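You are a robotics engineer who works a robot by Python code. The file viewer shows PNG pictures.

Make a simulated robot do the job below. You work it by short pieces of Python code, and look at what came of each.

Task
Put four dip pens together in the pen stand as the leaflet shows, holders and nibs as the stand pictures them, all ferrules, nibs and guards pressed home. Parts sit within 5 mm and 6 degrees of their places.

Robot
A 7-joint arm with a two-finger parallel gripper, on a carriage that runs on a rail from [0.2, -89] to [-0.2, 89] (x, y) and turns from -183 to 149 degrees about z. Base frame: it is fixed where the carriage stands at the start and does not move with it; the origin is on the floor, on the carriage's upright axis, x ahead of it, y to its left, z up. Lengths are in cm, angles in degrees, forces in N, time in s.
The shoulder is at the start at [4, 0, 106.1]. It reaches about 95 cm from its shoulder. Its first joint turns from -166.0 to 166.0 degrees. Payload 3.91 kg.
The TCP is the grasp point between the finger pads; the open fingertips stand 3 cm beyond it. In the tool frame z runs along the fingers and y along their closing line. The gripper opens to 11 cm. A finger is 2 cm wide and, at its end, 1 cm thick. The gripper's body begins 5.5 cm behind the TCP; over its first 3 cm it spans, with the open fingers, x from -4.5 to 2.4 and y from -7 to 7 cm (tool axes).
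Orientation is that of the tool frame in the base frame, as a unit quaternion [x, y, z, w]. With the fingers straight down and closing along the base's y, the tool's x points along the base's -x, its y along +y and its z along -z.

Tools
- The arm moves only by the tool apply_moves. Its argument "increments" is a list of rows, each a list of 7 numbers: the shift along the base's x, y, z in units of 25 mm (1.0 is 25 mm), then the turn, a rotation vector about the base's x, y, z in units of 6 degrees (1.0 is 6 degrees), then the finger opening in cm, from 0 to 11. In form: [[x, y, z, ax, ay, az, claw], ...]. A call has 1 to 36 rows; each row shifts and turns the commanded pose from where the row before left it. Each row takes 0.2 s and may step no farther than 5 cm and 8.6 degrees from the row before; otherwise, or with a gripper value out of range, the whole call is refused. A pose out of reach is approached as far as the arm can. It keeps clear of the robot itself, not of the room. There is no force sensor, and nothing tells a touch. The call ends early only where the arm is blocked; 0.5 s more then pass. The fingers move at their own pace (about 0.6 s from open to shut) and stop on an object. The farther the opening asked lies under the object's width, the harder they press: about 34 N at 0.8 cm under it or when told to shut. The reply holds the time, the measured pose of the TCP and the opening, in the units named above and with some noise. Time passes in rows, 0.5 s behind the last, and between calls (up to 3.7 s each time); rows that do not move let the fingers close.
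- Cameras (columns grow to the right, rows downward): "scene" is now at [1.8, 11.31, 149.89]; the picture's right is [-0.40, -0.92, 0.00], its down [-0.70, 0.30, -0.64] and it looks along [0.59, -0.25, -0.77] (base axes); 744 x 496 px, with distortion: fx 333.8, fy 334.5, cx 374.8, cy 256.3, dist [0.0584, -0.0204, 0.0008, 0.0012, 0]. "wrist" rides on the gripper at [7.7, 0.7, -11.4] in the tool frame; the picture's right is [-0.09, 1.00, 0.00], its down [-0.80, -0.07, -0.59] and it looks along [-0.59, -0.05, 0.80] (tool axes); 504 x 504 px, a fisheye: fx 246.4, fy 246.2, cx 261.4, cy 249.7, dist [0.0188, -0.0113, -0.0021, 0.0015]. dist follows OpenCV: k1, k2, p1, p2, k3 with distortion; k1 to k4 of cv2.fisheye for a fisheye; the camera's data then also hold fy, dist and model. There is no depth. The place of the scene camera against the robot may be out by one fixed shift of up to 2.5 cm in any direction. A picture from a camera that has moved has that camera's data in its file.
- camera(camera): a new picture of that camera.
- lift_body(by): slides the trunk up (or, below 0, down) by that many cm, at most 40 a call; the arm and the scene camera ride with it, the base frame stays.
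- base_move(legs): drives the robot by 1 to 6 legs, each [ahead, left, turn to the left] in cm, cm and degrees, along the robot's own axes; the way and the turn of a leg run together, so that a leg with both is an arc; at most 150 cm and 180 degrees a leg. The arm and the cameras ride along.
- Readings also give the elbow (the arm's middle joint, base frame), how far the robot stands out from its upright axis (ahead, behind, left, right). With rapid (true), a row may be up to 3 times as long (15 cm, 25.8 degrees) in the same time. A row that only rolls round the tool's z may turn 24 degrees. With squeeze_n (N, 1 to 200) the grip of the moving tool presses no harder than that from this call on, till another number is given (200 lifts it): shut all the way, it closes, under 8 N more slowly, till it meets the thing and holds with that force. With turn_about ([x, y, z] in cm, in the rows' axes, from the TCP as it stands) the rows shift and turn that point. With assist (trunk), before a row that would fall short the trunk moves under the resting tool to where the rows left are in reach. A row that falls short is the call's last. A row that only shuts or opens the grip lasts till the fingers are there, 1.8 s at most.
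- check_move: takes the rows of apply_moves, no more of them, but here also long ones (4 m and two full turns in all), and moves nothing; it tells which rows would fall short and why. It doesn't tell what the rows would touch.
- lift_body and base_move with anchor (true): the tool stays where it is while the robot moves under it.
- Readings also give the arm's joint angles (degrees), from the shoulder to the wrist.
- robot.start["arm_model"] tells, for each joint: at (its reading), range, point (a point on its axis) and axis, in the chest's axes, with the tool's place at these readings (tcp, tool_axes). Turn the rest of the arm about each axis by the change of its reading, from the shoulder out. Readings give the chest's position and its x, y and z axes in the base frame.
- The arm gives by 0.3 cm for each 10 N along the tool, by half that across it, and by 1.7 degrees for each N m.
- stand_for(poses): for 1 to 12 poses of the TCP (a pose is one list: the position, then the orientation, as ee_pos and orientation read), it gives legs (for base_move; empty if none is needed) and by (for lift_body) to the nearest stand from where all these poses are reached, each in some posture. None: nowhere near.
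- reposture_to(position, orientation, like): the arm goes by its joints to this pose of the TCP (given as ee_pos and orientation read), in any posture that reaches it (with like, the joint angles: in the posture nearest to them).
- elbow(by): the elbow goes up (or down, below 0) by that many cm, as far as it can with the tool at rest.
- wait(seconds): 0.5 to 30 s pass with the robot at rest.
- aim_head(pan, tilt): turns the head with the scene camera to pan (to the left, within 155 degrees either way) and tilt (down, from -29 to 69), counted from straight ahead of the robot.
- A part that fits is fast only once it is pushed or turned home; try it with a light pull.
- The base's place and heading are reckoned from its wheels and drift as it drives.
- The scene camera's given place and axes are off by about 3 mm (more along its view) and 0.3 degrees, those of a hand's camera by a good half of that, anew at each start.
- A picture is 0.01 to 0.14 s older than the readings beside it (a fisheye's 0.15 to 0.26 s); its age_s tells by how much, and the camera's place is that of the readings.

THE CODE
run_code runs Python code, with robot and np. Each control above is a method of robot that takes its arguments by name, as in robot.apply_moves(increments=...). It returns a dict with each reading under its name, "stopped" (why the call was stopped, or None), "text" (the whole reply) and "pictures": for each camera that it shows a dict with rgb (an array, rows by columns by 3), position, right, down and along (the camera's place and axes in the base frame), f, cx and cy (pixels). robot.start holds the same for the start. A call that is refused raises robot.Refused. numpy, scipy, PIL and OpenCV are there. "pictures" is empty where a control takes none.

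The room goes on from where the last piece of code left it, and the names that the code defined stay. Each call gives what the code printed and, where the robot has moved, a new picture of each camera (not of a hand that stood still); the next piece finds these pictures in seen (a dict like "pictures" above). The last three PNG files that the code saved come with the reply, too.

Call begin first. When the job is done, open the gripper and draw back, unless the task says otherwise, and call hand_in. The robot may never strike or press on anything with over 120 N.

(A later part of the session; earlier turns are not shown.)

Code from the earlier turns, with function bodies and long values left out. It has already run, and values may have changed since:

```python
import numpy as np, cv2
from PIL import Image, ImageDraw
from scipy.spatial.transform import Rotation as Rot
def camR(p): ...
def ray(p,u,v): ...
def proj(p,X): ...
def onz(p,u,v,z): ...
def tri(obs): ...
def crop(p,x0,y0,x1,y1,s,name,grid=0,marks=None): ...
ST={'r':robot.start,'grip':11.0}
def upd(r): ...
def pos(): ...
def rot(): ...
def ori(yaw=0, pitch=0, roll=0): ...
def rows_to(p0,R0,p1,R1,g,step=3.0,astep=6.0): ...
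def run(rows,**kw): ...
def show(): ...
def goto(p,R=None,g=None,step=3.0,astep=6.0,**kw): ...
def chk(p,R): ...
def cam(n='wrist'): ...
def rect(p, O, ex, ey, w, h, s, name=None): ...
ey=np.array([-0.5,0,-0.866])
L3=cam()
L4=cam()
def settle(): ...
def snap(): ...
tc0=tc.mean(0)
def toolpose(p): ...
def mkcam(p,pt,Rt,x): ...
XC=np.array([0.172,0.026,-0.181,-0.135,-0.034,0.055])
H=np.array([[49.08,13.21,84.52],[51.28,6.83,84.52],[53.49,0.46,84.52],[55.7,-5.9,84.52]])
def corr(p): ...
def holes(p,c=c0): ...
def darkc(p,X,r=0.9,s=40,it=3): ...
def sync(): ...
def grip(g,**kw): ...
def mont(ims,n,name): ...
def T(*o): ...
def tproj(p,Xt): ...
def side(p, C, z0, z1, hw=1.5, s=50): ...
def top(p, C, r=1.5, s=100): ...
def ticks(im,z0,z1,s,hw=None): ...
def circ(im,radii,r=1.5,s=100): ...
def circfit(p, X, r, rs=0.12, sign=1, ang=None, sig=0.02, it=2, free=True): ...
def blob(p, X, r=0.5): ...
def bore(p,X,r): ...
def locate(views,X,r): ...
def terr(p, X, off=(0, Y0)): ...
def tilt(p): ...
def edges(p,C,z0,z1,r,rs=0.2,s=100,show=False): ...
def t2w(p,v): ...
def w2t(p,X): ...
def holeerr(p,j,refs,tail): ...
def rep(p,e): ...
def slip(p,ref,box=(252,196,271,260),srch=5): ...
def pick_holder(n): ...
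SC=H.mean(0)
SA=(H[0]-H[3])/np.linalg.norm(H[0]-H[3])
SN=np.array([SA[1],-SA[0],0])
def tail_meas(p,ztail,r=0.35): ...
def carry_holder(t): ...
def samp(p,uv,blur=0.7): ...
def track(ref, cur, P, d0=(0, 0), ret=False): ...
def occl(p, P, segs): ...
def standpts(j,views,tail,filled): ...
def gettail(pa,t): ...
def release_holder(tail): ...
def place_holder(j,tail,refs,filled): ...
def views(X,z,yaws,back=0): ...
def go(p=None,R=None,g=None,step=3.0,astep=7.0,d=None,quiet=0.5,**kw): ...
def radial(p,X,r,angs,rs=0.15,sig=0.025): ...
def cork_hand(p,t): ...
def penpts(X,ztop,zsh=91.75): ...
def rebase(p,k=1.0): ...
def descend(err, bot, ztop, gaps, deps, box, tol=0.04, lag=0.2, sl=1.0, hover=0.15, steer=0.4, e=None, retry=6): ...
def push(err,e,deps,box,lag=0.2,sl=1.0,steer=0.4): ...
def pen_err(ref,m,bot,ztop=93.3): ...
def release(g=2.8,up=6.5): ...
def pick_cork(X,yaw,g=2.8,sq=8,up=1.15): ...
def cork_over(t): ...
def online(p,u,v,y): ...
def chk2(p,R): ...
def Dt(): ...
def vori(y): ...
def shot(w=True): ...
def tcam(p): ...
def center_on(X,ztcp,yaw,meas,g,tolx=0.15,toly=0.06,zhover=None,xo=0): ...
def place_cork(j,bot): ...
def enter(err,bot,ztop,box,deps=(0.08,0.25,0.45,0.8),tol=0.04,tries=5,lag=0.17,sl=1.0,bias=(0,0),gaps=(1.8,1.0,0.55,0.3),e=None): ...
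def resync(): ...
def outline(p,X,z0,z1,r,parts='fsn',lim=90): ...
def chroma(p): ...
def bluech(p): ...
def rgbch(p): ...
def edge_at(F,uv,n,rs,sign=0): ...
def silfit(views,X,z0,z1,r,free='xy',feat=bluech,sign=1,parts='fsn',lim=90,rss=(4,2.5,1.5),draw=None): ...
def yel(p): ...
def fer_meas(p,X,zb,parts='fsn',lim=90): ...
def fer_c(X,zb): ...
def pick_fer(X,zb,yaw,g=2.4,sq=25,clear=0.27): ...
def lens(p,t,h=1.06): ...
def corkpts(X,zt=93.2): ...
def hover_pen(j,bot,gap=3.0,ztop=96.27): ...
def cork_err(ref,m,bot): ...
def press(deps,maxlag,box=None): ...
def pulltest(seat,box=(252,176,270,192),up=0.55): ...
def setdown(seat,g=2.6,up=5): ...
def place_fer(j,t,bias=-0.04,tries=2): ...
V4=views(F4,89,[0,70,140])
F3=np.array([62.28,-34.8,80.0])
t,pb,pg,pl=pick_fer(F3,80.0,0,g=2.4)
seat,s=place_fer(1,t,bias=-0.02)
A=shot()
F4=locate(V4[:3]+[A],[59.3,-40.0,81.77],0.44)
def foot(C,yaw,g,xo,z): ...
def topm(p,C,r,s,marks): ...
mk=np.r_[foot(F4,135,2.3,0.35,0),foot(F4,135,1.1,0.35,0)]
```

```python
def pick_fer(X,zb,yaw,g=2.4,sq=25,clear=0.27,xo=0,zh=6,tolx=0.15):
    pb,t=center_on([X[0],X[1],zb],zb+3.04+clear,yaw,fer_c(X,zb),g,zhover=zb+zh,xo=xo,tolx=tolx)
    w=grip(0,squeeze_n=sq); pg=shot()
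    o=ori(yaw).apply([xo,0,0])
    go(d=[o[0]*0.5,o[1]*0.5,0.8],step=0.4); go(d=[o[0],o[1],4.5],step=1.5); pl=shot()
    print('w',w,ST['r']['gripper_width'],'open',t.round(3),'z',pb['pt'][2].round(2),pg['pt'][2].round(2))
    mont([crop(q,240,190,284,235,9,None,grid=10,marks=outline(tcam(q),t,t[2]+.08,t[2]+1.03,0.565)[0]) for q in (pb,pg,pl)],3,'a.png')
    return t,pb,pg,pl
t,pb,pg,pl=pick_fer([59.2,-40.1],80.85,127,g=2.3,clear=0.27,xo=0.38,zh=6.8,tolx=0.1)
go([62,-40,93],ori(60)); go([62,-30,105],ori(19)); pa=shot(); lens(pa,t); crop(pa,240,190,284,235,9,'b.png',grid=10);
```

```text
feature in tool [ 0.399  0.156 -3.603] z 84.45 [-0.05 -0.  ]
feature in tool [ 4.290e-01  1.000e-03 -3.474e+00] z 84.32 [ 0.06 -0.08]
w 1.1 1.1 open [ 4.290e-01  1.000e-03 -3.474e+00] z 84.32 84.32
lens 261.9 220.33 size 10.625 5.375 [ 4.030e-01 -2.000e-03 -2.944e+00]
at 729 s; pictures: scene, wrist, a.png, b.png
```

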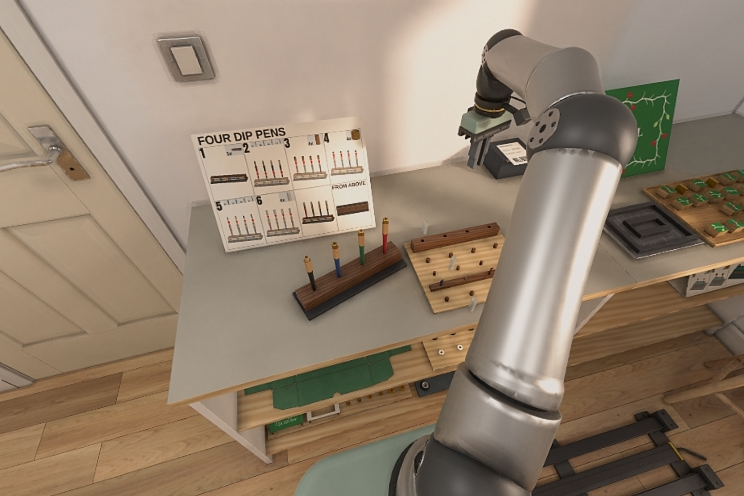

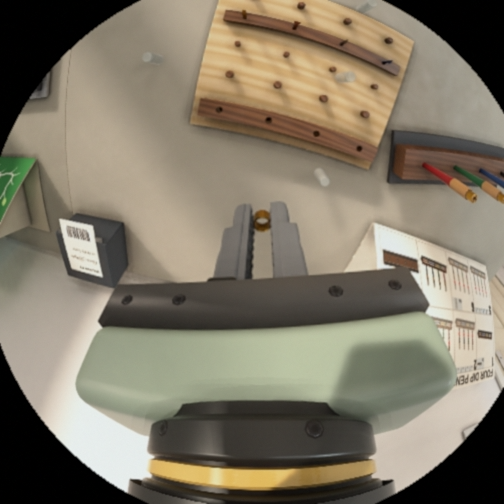

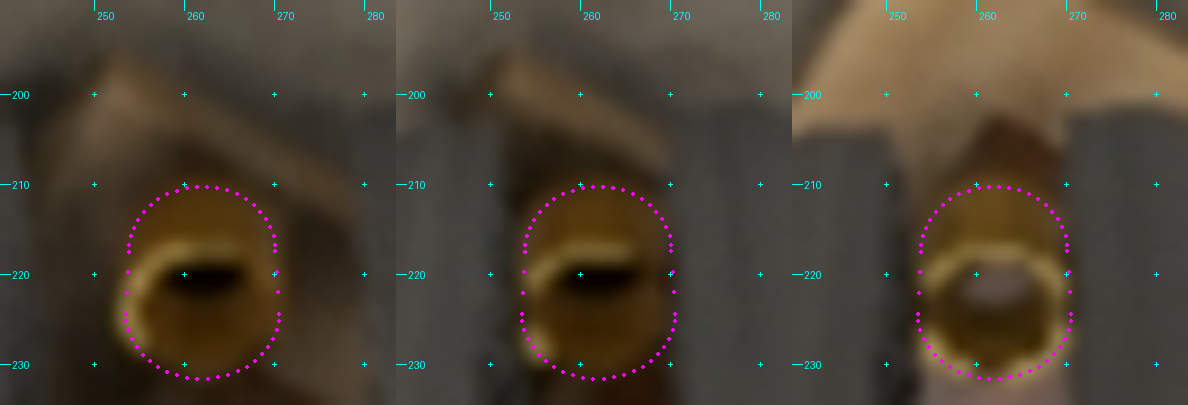

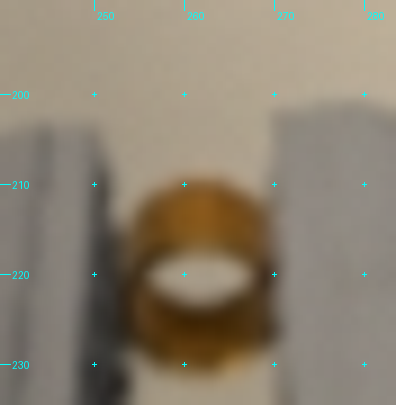

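```python
t[0]=0.41
seat,s=place_fer(0,t,bias=-0.02)
```

```text
peg [-0.05 -0.01  0.  ]
lens 261.87 220.31 size 10.5 5.5 [ 0.401 -0.004 -2.944]
gap 1.70 cmd [48.53 13.12] err [ 0.047 -0.057]
gap 1.02 cmd [48.55 13.09] err [0.12  0.103]
gap 0.45 cmd [48.59 13.13] err [0.094 0.042]
gap 0.14 cmd [48.62 13.14] err [0.09  0.034]
gap 0.05 cmd [48.66 13.15] err [ 0.134 -0.017]
gap 0.22 cmd [48.71 13.17] err [0.008 0.013]
dep 0.08 real 0.18 lag -0.10 err [ 0.059 -0.015] slip (-2.0, -5.8, 0.54) xy [-0.07 -0.08] w 1.1
dep 0.22 real 0.23 lag -0.01 err [ 0.056 -0.016] slip (-2.0, -5.6, 0.56) xy [-0.09 -0.11] w 1.1
dep 0.38 real 0.45 lag -0.07 err [ 0.062 -0.006] slip (-1.2, -5.4, 0.59) xy [-0.19  0.01] w 1.1
dep 0.55 real 0.70 lag -0.15 err [ 0.029 -0.009] slip (0.6, -5.2, 0.6) xy [-0.09 -0.01] w 1.1
entered True
dep 0.75 real 0.85 lag -0.10 xy [-0.17 -0.15] [-0.14  0.1 ] w 1.1
dep 0.95 real 1.00 lag -0.05 xy [-0.12  0.1 ] [-0.19  0.11] w 1.1
dep 1.15 real 1.21 lag -0.06 xy [-0.24 -0.02] [-0.09  0.23] w 1.1
dep 1.30 real 1.22 lag 0.08 xy [-0.21  0.06] [0.02 0.02] w 1.1
dep 1.45 real 1.22 lag 0.23 xy [-0.21  0.06] [0.01 0.03] w 1.1
dep 1.60 real 1.23 lag 0.37 xy [-0.17  0.08] [0.06 0.05] w 1.1
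dep 1.75 real 1.27 lag 0.48 xy [0.03 0.08] [0.33 0.09] w 1.1
dep 1.90 real 1.49 lag 0.41 xy [-0.2   0.06] [0.29 0.12] w 1.05
seat 1.3325706564109556
pull: rose 0.67 shift of holder in picture (0.0, -0.2, 0.91)
at 755 s; pictures: scene, wrist, c.png, a.png
```

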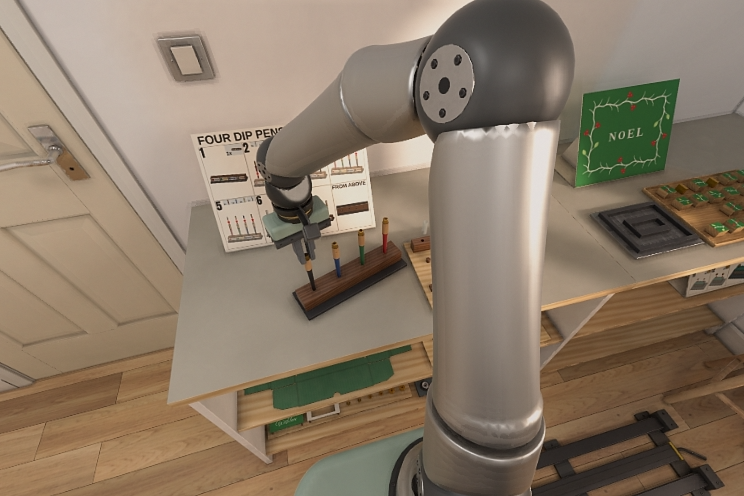

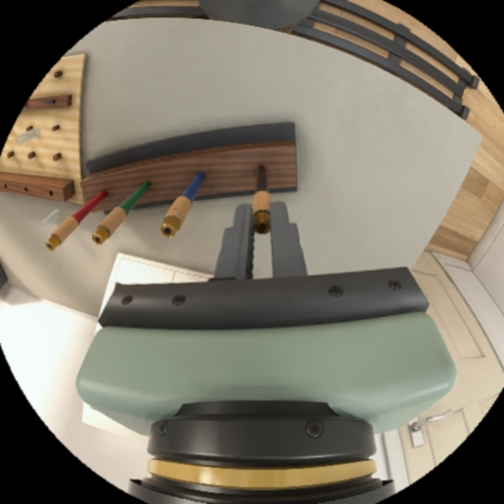

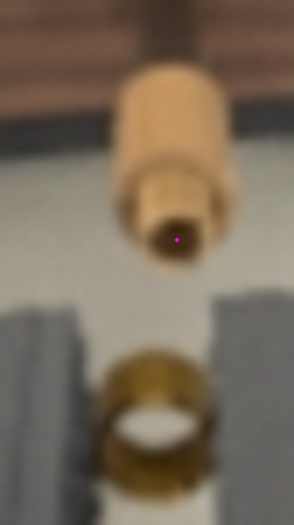

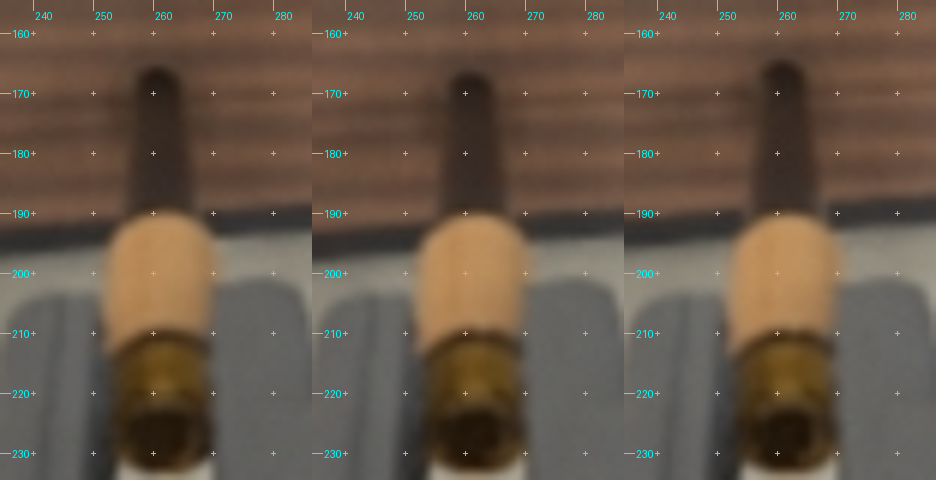

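```python
p=setdown(1.42,g=3)
go([50,-10,103],ori(0),g=6); 
NH={'blue':np.array([44.14,-17.11,81.9]),'steel':np.array([44.15,-23.64,81.9]),'copper':np.array([44.13,-30.15,81.9]),'gold':np.array([44.18,-36.67,81.9])}
go([43,-23.6,98]); NV={}
go([41,-23.6,90]); A=shot(); 
go([44,-30.1,90]); B=shot()
mont([ticks(side(q,NH[n],80,87,s=100,hw=1.7)[0],80,87,100) for q in (A,B) for n in NH],4,'a.png')
```

```text
down, lag 0.02
at 765 s; pictures: scene, wrist, a.png
```

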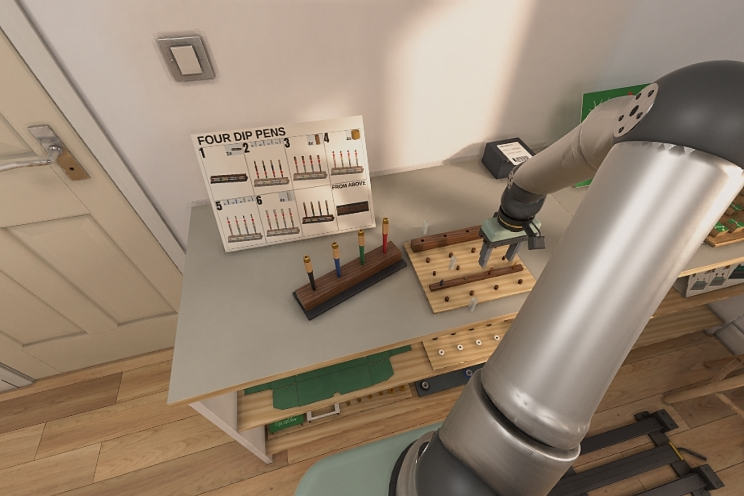

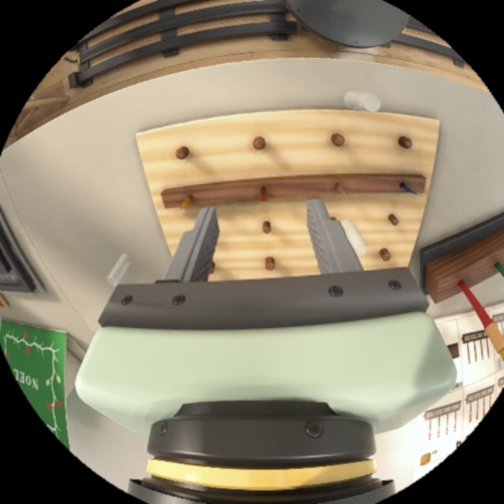

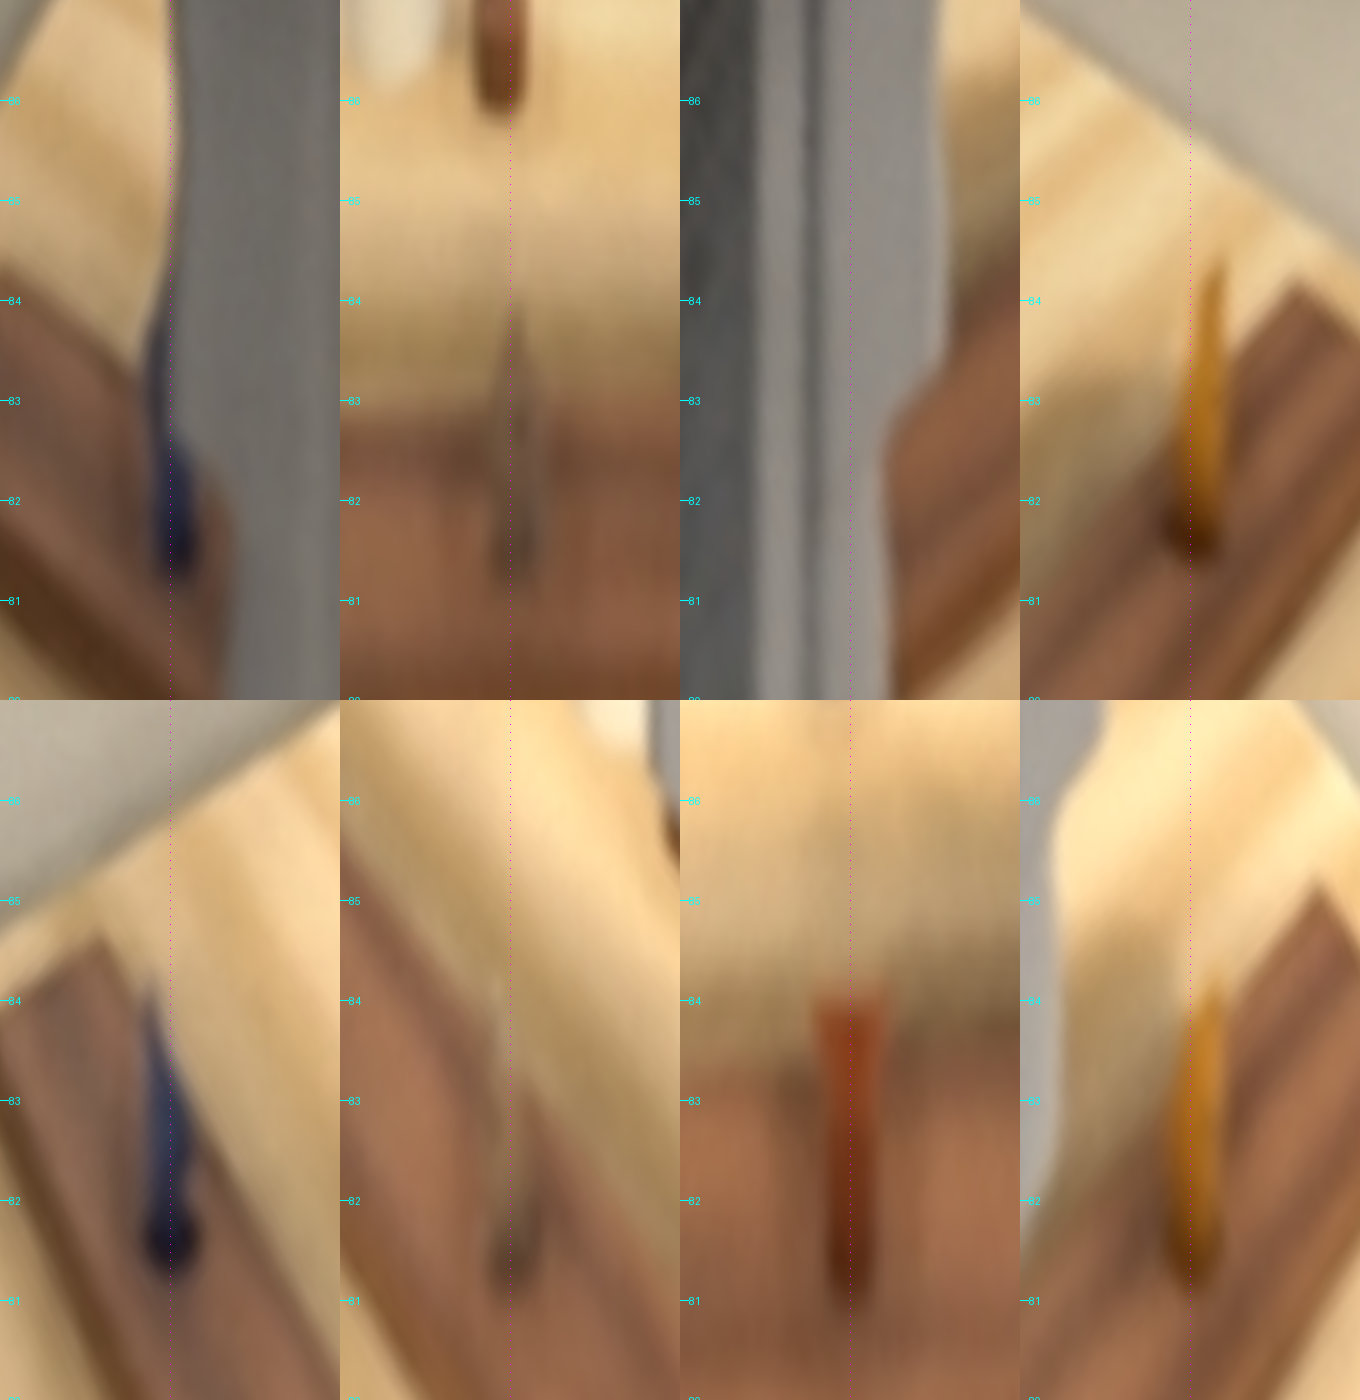

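```python
def campose(T,yaw,pitch,dist,elev):
    R=ori(yaw,pitch); f=np.array([np.cos(np.radians(yaw)),np.sin(np.radians(yaw)),0])
    C=np.array(T,float)-f*dist*np.cos(np.radians(elev))+[0,0,dist*np.sin(np.radians(elev))]
    return C-R.apply(tc0+XC[:3]),R
def lowest(P,R,g):
    pts=[[x,s*(g/2+1),3] for x in (-1,1) for s in (-1,1)]+[[2.4,s*7,-5.5] for s in (-1,1)]+[[10.5,0,-11]]
    return (P+R.apply(pts)).round(1)
Tg=NH['gold']+[0,0,1.2]
plan=[campose(Tg,y,58,8.5,28) for y in (0,45,90)]
for P,R in plan: print(P.round(1),lowest(P,R,6)[:,2])
rows=rows_to(ST['cp'],ST['cR'],plan[0][0]+[0,0,5],plan[0][1],6,10,20); a=(plan[0][0]+[0,0,5],plan[0][1])
for P,R in plan: rows+=rows_to(a[0],a[1],P,R,6,10,20); a=(P,R)
print(robot.check_move(increments=rows)['text'])
```

```text
[ 50.7 -37.4  87.6] [86.9 86.9 85.2 85.2 88.5 88.5 84.6]
[ 49.3 -32.6  87.6] [86.9 86.9 85.2 85.2 88.5 88.5 84.6]
[ 44.9 -30.2  87.6] [86.9 86.9 85.2 85.2 88.5 88.5 84.6]
every row is in reach
at 765 s; pictures: scene, wrist
```

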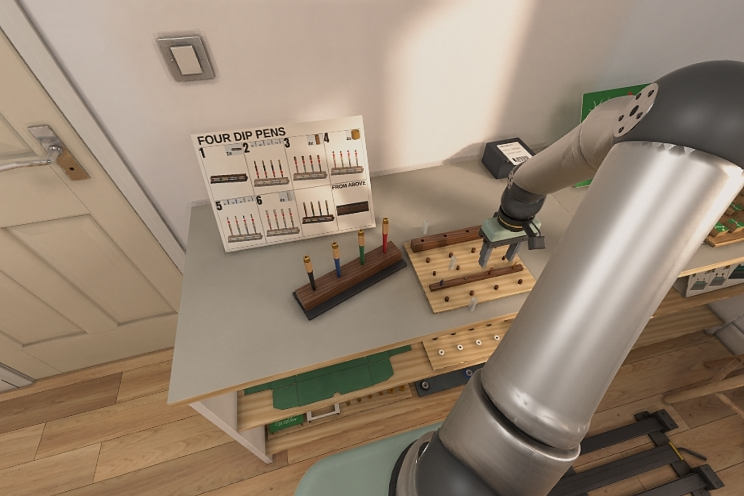

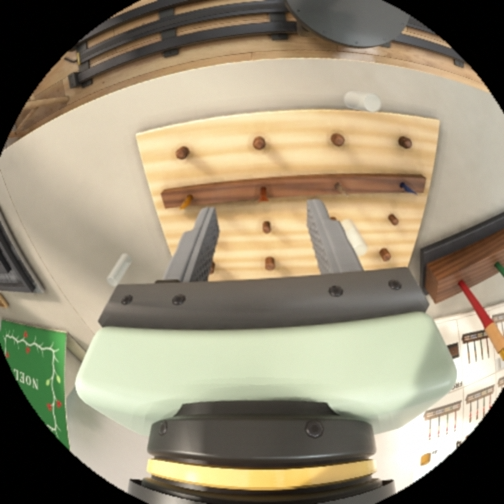

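```python
go([50,-36,94],ori(0,30),g=5); go(plan[0][0]+[0,0,5],plan[0][1]); NVg=[]
for P,R in plan:
    go(P+[0,0,0.8],R,step=1.5,astep=5); NVg.append(shot())
mont([ticks(side(q,NH['gold'],80.5,85.5,s=160,hw=1.3)[0],80.5,85.5,160) for q in NVg],3,'a.png')
mont([ticks(side(NVg[2],NH[n],80.5,85.5,s=140,hw=1.2)[0],80.5,85.5,140) for n in ('copper',)]+[ticks(side(q,NH['copper'],80.5,85.5,s=140,hw=1.2)[0],80.5,85.5,140) for q in NVg[:2]],3,'b.png')
```

```text
at 775 s; pictures: scene, wrist, a.png, b.png
```

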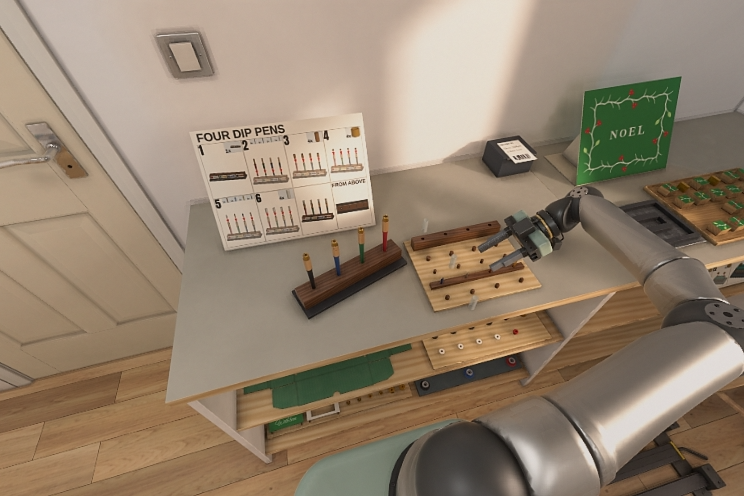

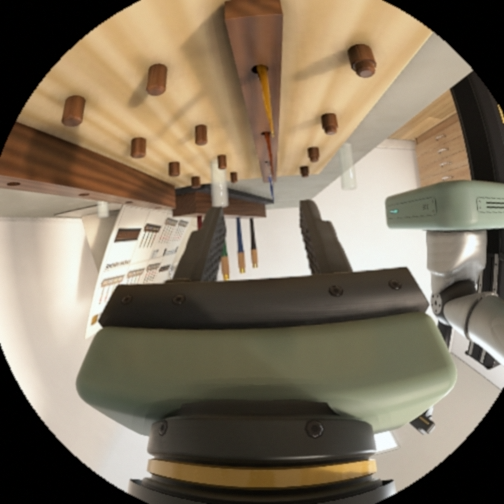

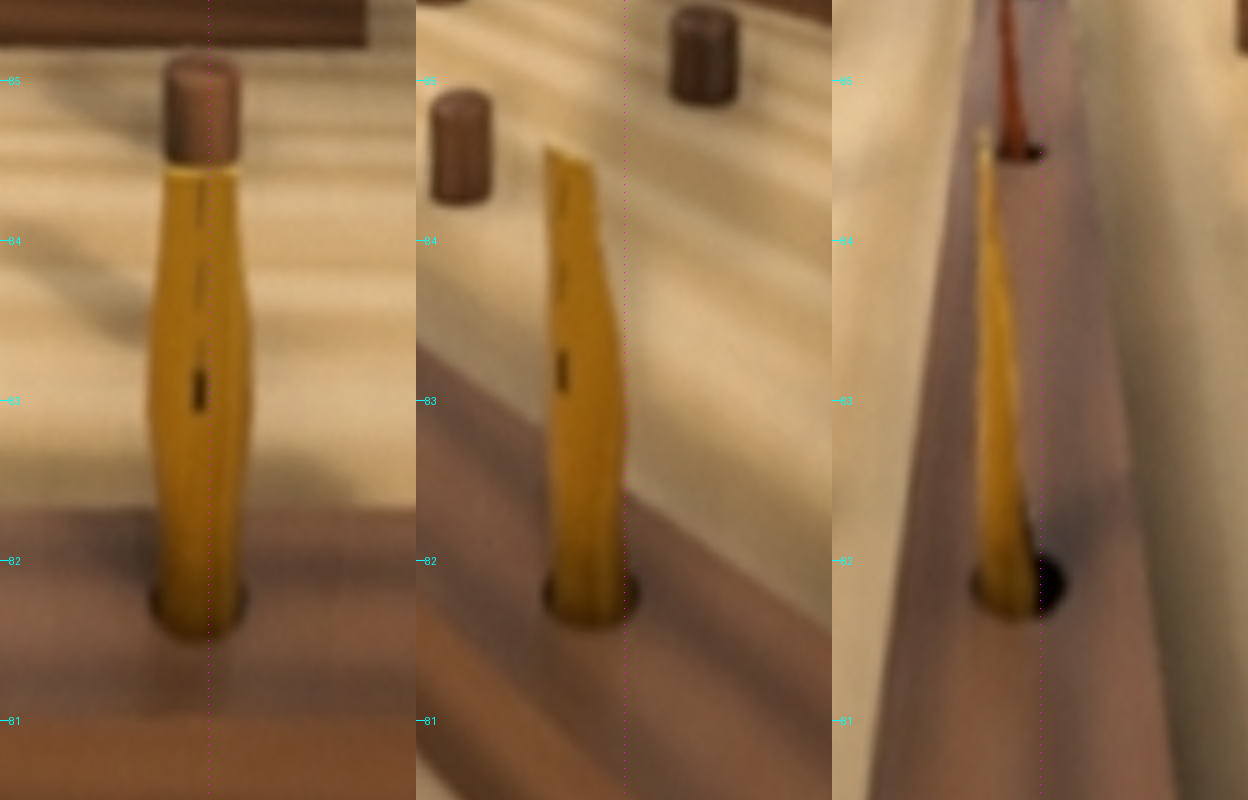

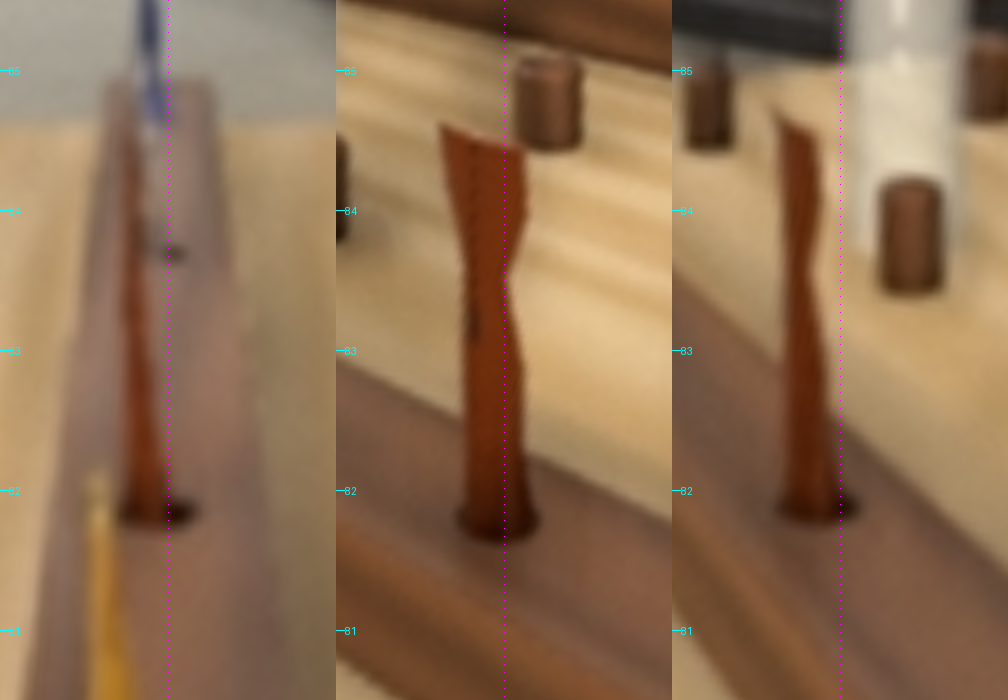

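```python
go(d=[0,0,8]); go([48,-30,102],ori(30,20)); show()
def enh(im,k=2.5):
    f=im.astype(float); g=f.mean(2,keepdims=True); return np.clip((g+(f-g)*k)*1.3,0,255).astype(np.uint8)
O=np.array([88,38,105])+ey*15+[0,-20,0]
a=rect(L3,O+[0,-15.5,0]+ey*8.2,[0,-1,0],ey,11,3,125)
b=rect(L3,O+[0,-4,0]+ey*4.2,[0,-1,0],ey,11,4,125)
c=rect(L4,O+[0,20-3.2,0]+ey*4.6,[0,-1,0],ey,11,4.5,125)
Image.fromarray(enh(np.vstack([a,b,c]),1.8)).save('a.png')
```

```text
t 778.6 pos [47.89, -30.29, 101.9] q [-0.253, 0.952, 0.043, 0.166] w 4.93 J [88.1, 42.7, 67.3, 101.1, -27.9, 51.5, -45.1] elb [8.52, -26.83, 133.02] chest [0.05, 0.06, 106.1]
at 779 s; pictures: scene, wrist, a.png
```

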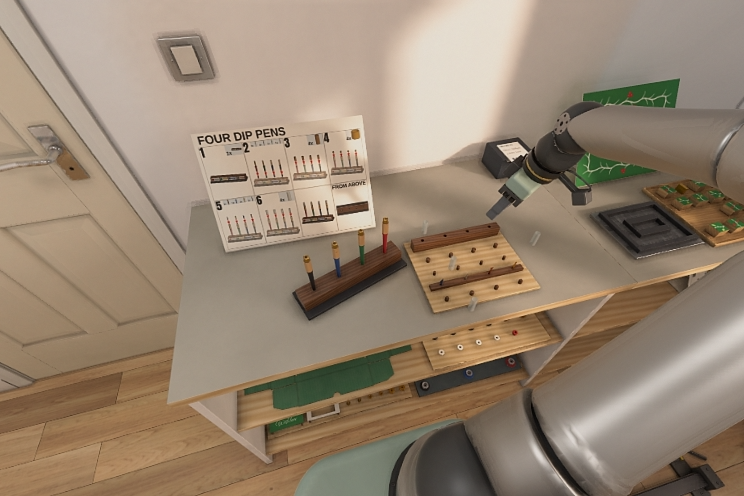

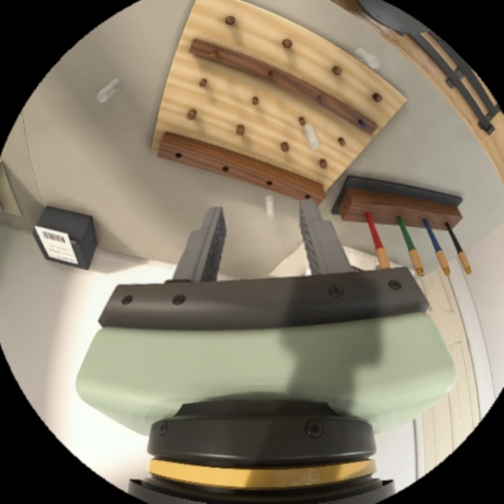

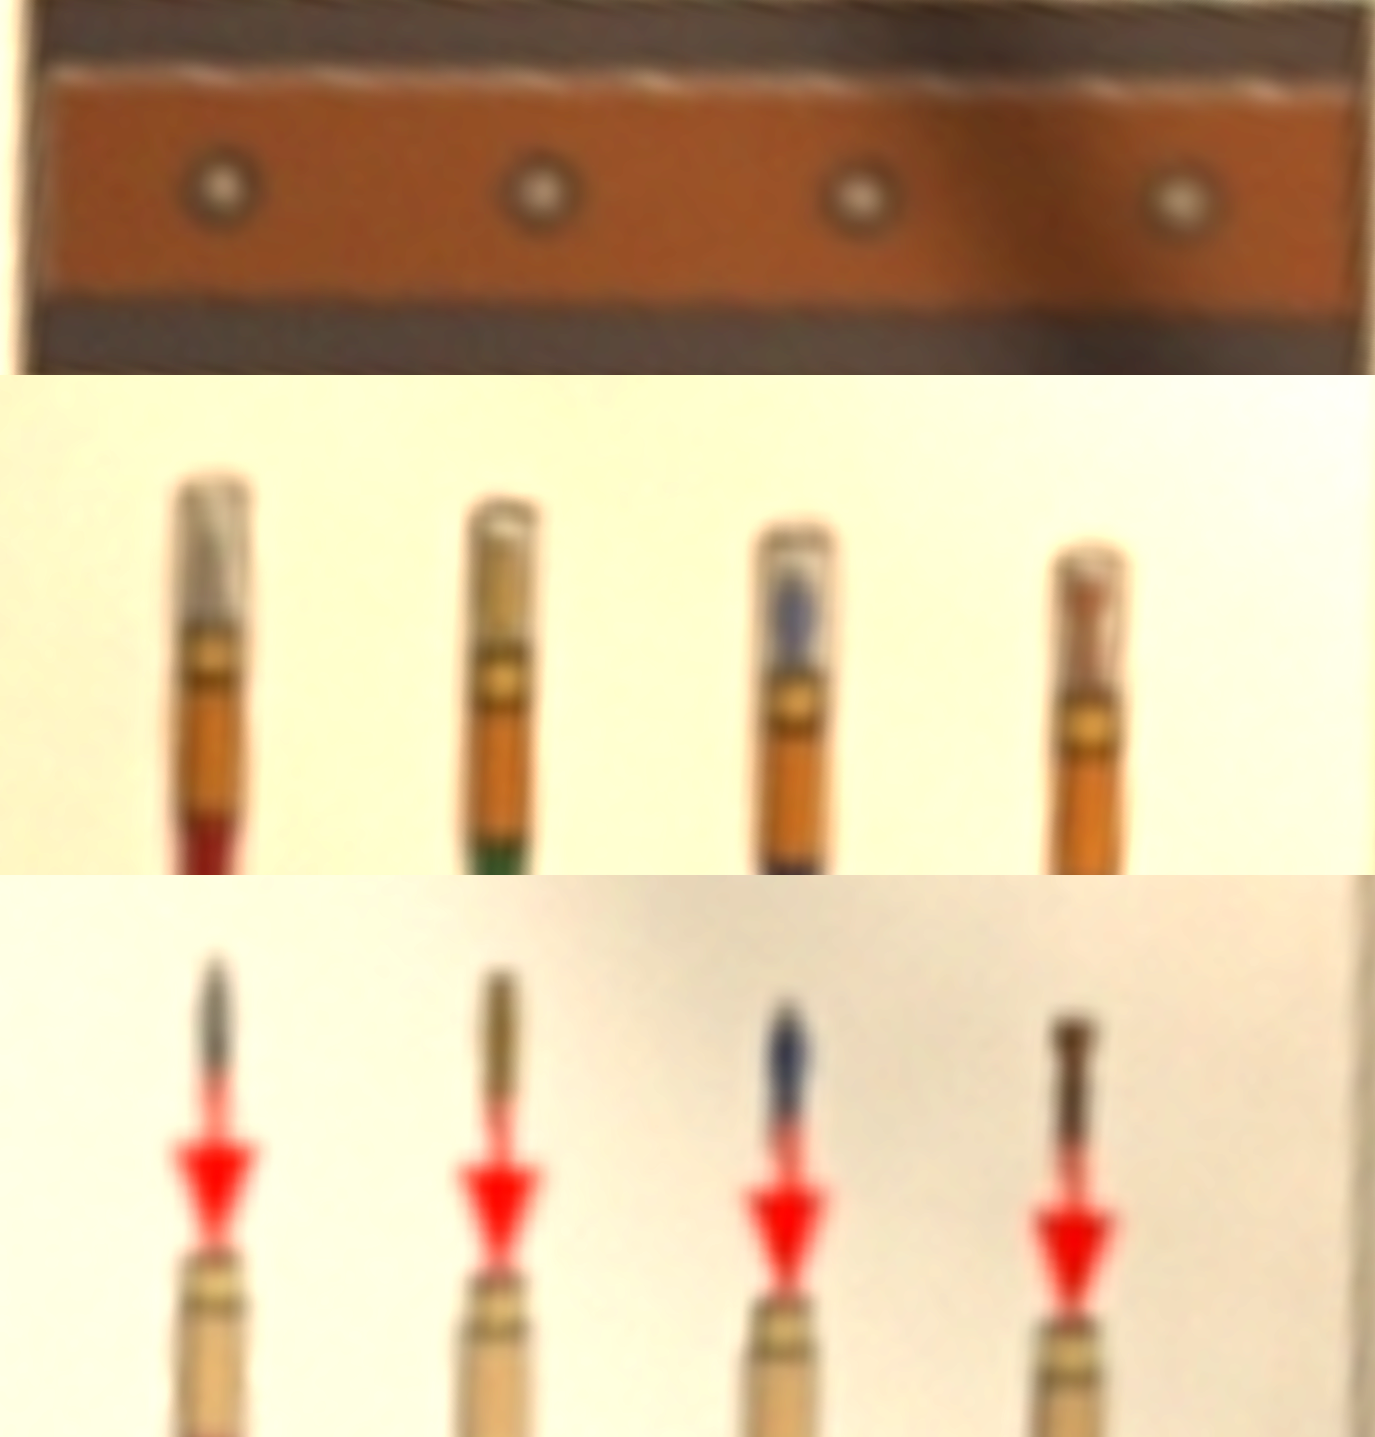

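```python
def box(x0,x1,y0,y1,z0,z1,s=1.0):
    g=np.meshgrid(*[np.linspace(a,b,max(2,int((b-a)/s)+1)) for a,b in ((x0,x1),(y0,y1),(z0,z1))]); return np.stack([a.ravel() for a in g],1)
cyl=np.array([[5.2*np.cos(a),5.2*np.sin(a),z] for a in np.linspace(0,6.28,20) for z in np.arange(-27,-12,1.5)])
HM=np.r_[box(-1,1,-1.6,1.6,-5.5,3),box(-3,3,-7.2,7.2,-13,-5.5),box(-5.5,-3,-3.5,3.5,-13,-6),cyl,box(6,11,-2,3.2,-15.5,-10),box(4,9,-1,2,-17,-13)]
cL3,cL4=corr(L3),corr(L4)
def pagept(p,O,px,py,s): 
    X=np.array(O)+np.array([0,-1,0])*px/s+ey*py/s; return proj(p,X)
O4=np.array([88,38,105])+ey*15; O3=O4+[0,-20,0]
Q=[tri([(cL3,*pagept(L3,O3,182,885,55)),(cL4,*proj(L4,O3+np.array([0,-1,0])*182/55+ey*885/55))])]
p0_=np.array([69.37,-7.12,80.2]); up_=np.array([0.52,0,0.854]); al_=np.array([0.03,1,0]); pn=np.cross(up_,al_); pn/=np.linalg.norm(pn); print(pn)
def onpage(p,uv):
    o,d=ray(p,*uv); return o+d*((p0_-o)@pn)/(d@pn)
T5=onpage(cL4,pagept(L4,O4,460,335,55)); TF=onpage(cL3,pagept(L3,O3,505,325,55)); print(T5,TF)
def clearance(P,R):
    X=P+R.apply(HM); c=[((X-p0_)@pn).min(),X[:,2].min()-80]
    dp=min(np.linalg.norm(X-np.c_[np.tile(H[j][:2],(len(X),1)),np.clip(X[:,2],80,96.4)],axis=1).min() for j in range(4))-0.8
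    L=X-SC; ds=np.linalg.norm(np.clip(np.c_[np.abs(L@SA)-14,np.abs(L@SN)-4.5,X[:,2]-84.6],0,None),axis=1).min()
    return np.array(c+[dp,ds])
def cands(T):
    out=[]
    for d in (8,9,10,11,12):
      for phi in (30,40,50):
        for wa in range(-100,101,10):
            w=-up_*np.cos(np.radians(wa))+al_*np.sin(np.radians(wa)); w/=np.linalg.norm(w); f=np.radians(phi)
            z=-pn*np.cos(f)+w*np.sin(f); x=-pn*np.sin(f)-w*np.cos(f); R=Rot.from_matrix(np.c_[x,np.cross(z,x),z])
            C=T-d*(z*np.cos(0.2)+x*np.sin(0.2)); P=C-R.apply(tc0); c=clearance(P,R); wr=np.linalg.norm(P-20.5*z-[4,0,106])
            if c[0]>2.2 and c[1:].min()>3 and wr<73: out.append((d,phi,wa,P,R,c,wr))
    return out
C5=cands(T5); CF=cands(TF)
for c in C5[:5]+CF[:5]: print(c[:3],c[3].round(1),c[5].round(1),round(c[6]))
```

```text
[-0.85384104  0.02561523  0.51990321]
[75.14410553 29.35677944 87.88567506] [74.69549777  8.58524986 88.17232037]
(9, 50, -100) [70.5 21.4 91.4] [ 2.9  5.1 14.6 11. ] 67
(9, 50, -90) [69.7 21.4 90.2] [ 2.9  4.7 14.5 10.9] 67
(9, 50, -80) [69.  21.7 89. ] [ 2.9  4.5 14.6 11.3] 68
(9, 50, -70) [68.4 22.2 87.9] [ 2.9  4.5 15.  11.3] 68
(9, 50, -60) [67.7 22.9 86.9] [ 2.9  3.6 15.4 11.5] 68
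(9, 50, -100) [70.   0.6 91.7] [2.9 5.4 3.  4.9] 57
(9, 50, -90) [69.3  0.6 90.5] [2.9 5.  4.  4.2] 58
(9, 50, -80) [68.6  0.9 89.3] [2.9 4.8 4.9 3.8] 58
(9, 50, -70) [67.9  1.4 88.2] [2.9 4.8 5.1 3.8] 59
(9, 50, -60) [67.3  2.1 87.1] [2.9 3.9 5.5 4.1] 59
at 779 s; pictures: none, as the robot has not moved
```

```python
def path(wps,g=None,do=True,step=3,astep=7):
    a=(ST['cp'],ST['cR']); rows=[]
    for P,R in wps: rows+=rows_to(a[0],a[1],P,R,3,15,35); a=(np.array(P,float),R)
    tx=robot.check_move(increments=rows)['text']; print(tx)
    if 'every row is in reach' in tx and do:
        for P,R in wps: go(P,R,g=g,step=step,astep=astep)
        return True
    return False
c=[c for c in C5 if c[:3]==(9,50,-60)][0]; P5,R5=c[3],c[4]; print(R5.as_matrix().round(2))
ok=path([([50,-15,108],ori(0)),([54,26,108],ori(-70)),(P5+pn*8+[0,0,8],R5),(P5+pn*8,R5),(P5+pn*2,R5)],g=0)
if ok: show(); A=shot()
```

```text
[[ 0.84  0.44  0.33]
 [ 0.53 -0.51 -0.68]
 [-0.13  0.74 -0.66]]
every row is in reach
t 788.6 pos [65.86, 22.88, 88.1] q [0.867, 0.279, 0.059, 0.409] w 0.0 J [-63.0, 82.0, -68.1, 65.5, 21.6, 61.1, 166.9] elb [24.34, 31.79, 110.56] chest [0.01, -0.08, 106.64]
at 789 s; pictures: scene, wrist
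```

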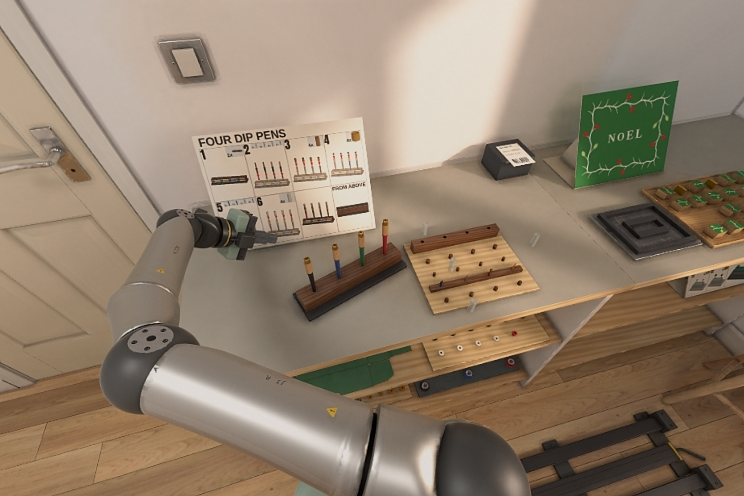

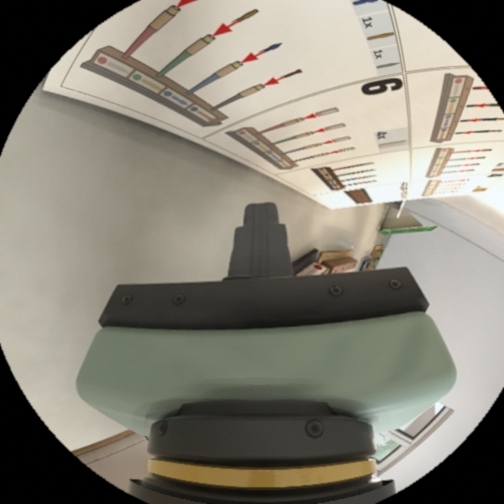

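```python
PV=[]
for dy in (2.5,0.8):
    go(P5+al_*dy+pn*0.3,R5,step=1); PV.append(shot())
ex_=-al_/np.linalg.norm(al_); ed_=-np.cross(pn,-ex_); ed_=ed_*np.sign(-ed_[2])
ims=[rect(q,T5-ex_*4.6-ed_*1.5,ex_,ed_,9.2,4.2,150) for q in PV]
Image.fromarray(np.vstack(ims)).save('a.png')
go(d=pn*6,step=1.5)
```

```text
at 793 s; pictures: scene, wrist, a.png
```

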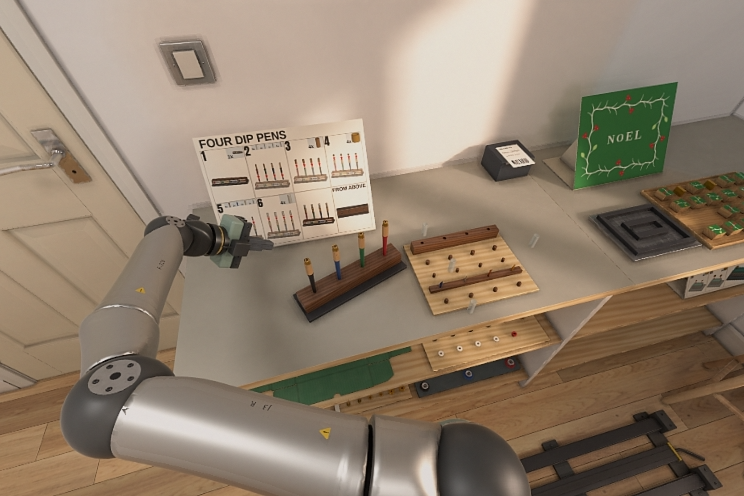

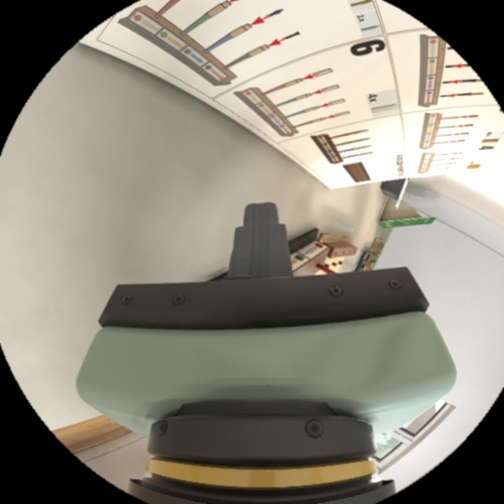

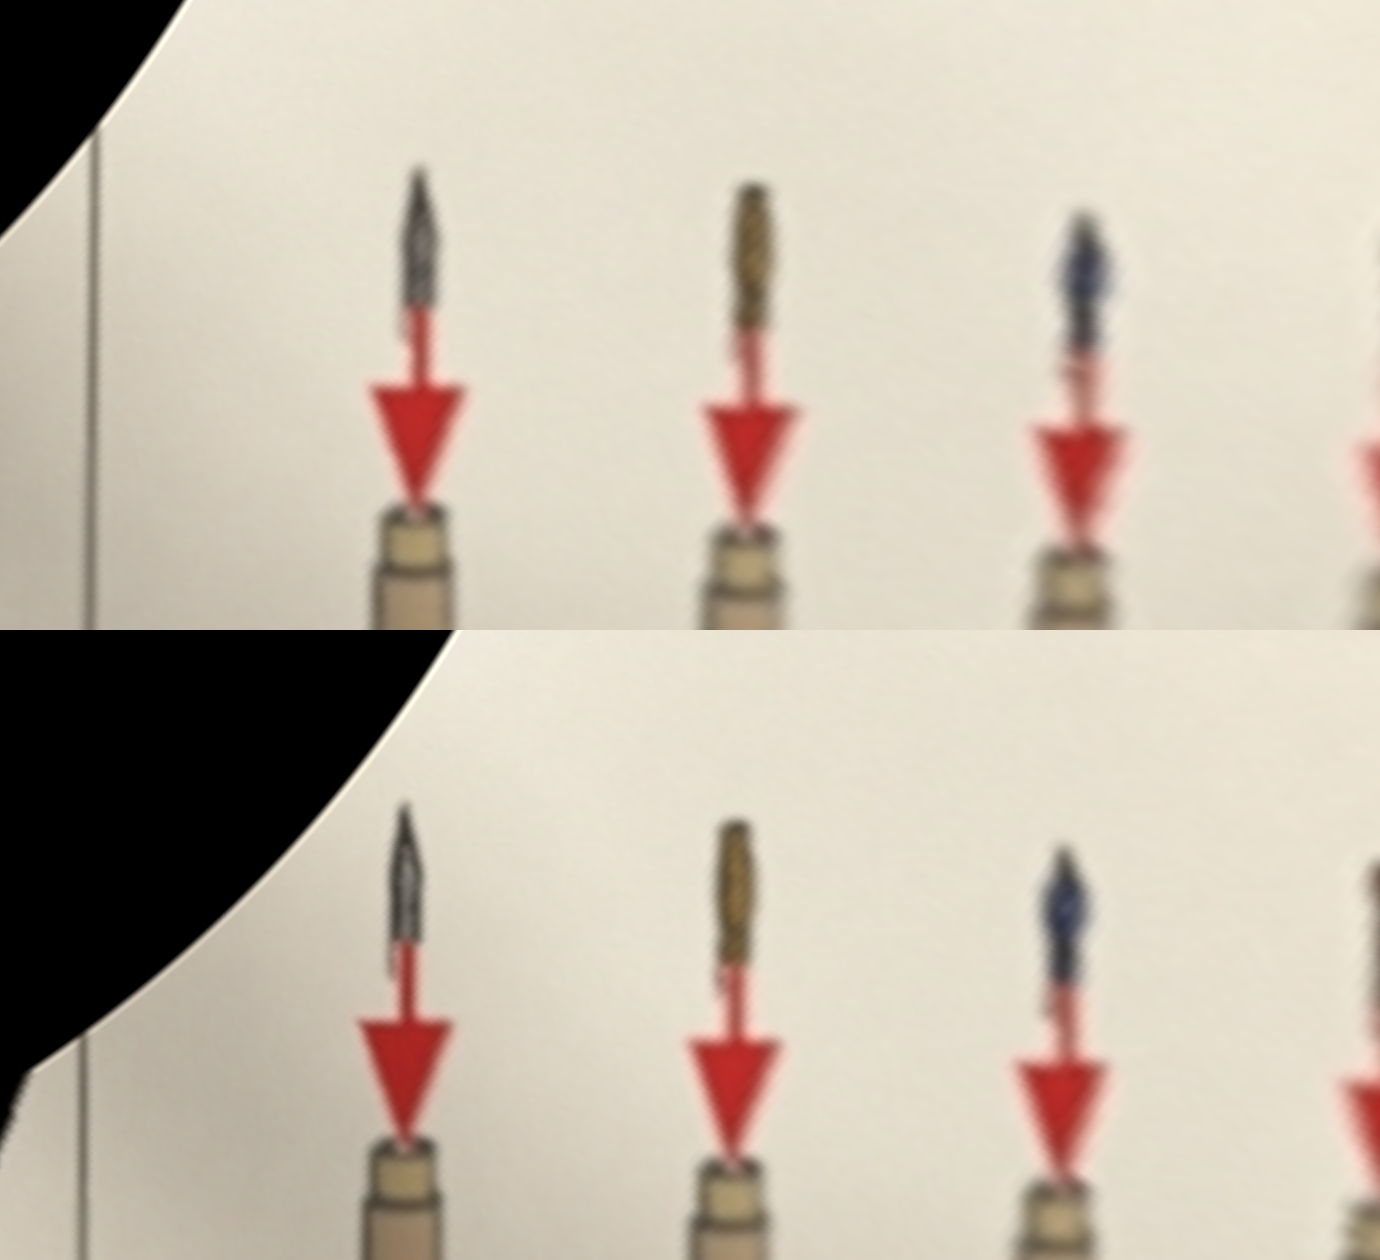

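```python
go(d=[-2,0,10]); show(); go([54,26,110],ori(-90)); show()
r=upd(robot.elbow(by=20)); show()
go([50,5,110],ori(-90)); show(); go([46,-25,106],ori(-90)); show(); p=shot(); print(p['pt']-ST['cp'],tilt(p),(p['Rt']*ST['cR'].inv()).as_rotvec(degrees=True))
print(path([([44.2,-36.7,95],ori(-179.9)),([44.2,-36.7,85.5],ori(-179.9)),([44.2,-17.1,85.5],ori(-179.9))],do=False))
```

```text
t 794.5 pos [60.08, 23.79, 100.17] q [0.866, 0.28, 0.061, 0.409] w 0.0 J [-74.3, 71.9, -77.1, 77.8, 21.3, 65.0, 158.9] elb [17.07, 34.14, 117.29] chest [0.07, 0.03, 106.43]
t 797.2 pos [53.97, 25.97, 110.05] q [0.707, 0.707, 0.003, -0.001] w 0.0 J [-60.0, 35.9, -51.2, 81.3, 28.3, 75.9, 97.4] elb [18.53, 19.48, 135.95] chest [0.06, 0.02, 106.44]
t 798.6 pos [53.84, 25.82, 109.94] q [0.708, 0.706, 0.002, 0.0] w 0.0 J [-35.4, 27.6, -11.5, 81.2, 5.7, 71.4, 113.4] elb [21.29, 11.56, 138.28] chest [-0.02, 0.06, 106.33]
t 800.6 pos [49.91, 4.74, 110.04] q [0.706, 0.708, 0.004, -0.001] w 0.0 J [-21.0, 13.1, -17.7, 102.7, 4.8, 64.6, 91.7] elb [15.72, 3.13, 142.35] chest [-0.01, 0.05, 106.33]
t 803.2 pos [46.09, -25.08, 106.02] q [0.707, 0.707, 0.003, -0.001] w 0.0 J [9.0, 20.6, -27.7, 100.7, 11.2, 61.3, 49.5] elb [19.69, -4.38, 140.43] chest [-0.03, 0.08, 106.33]
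[ 0.08317967 -0.14617731 -0.04590985] [0.23 0.39] [ 0.38983977 -0.22667809  0.08298663]
every row is in reach
False
at 804 s; pictures: scene, wrist
```

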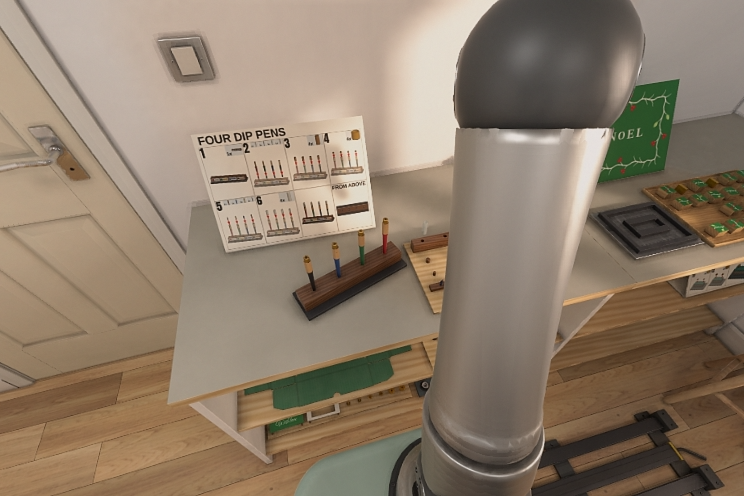

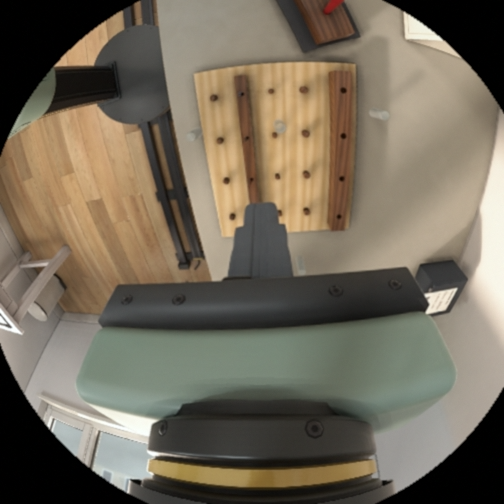

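```python
def level(n=2):
    for k in range(n):
        p=shot(); d=p['Rt']*p['D']*ST['cR'].inv()
        if d.magnitude()*57.3<0.2: break
        R=ST['cR']; ST['cR']=Rot.from_rotvec(d.as_rotvec()*0.8)*R; go(R=R,d=[0,0,0.15*(-1)**k])
    p=shot(); rebase(p,0.7); print('tilt',tilt(p)); return p
N=NH['gold'].copy(); N[2]=81.8
go([N[0],N[1],89],ori(-90),g=2.5); A=shot()
go([N[0],N[1],89],ori(-179.9)); B=level()
go([N[0],N[1],86]); C=shot()
mont([ticks(side(q,N,80,86,s=130,hw=1.2)[0],80,86,130) for q in (A,B,C)],3,'a.png')
mont([circ(top(q,N,1.5),[0.3],1.5) for q in (A,B,C)],3,'b.png')
crop(C,240,185,284,245,10,'c.png',grid=10);
```

```text
tilt [-0.16 -0.04]
at 813 s; pictures: scene, wrist, a.png, b.png, c.png
```

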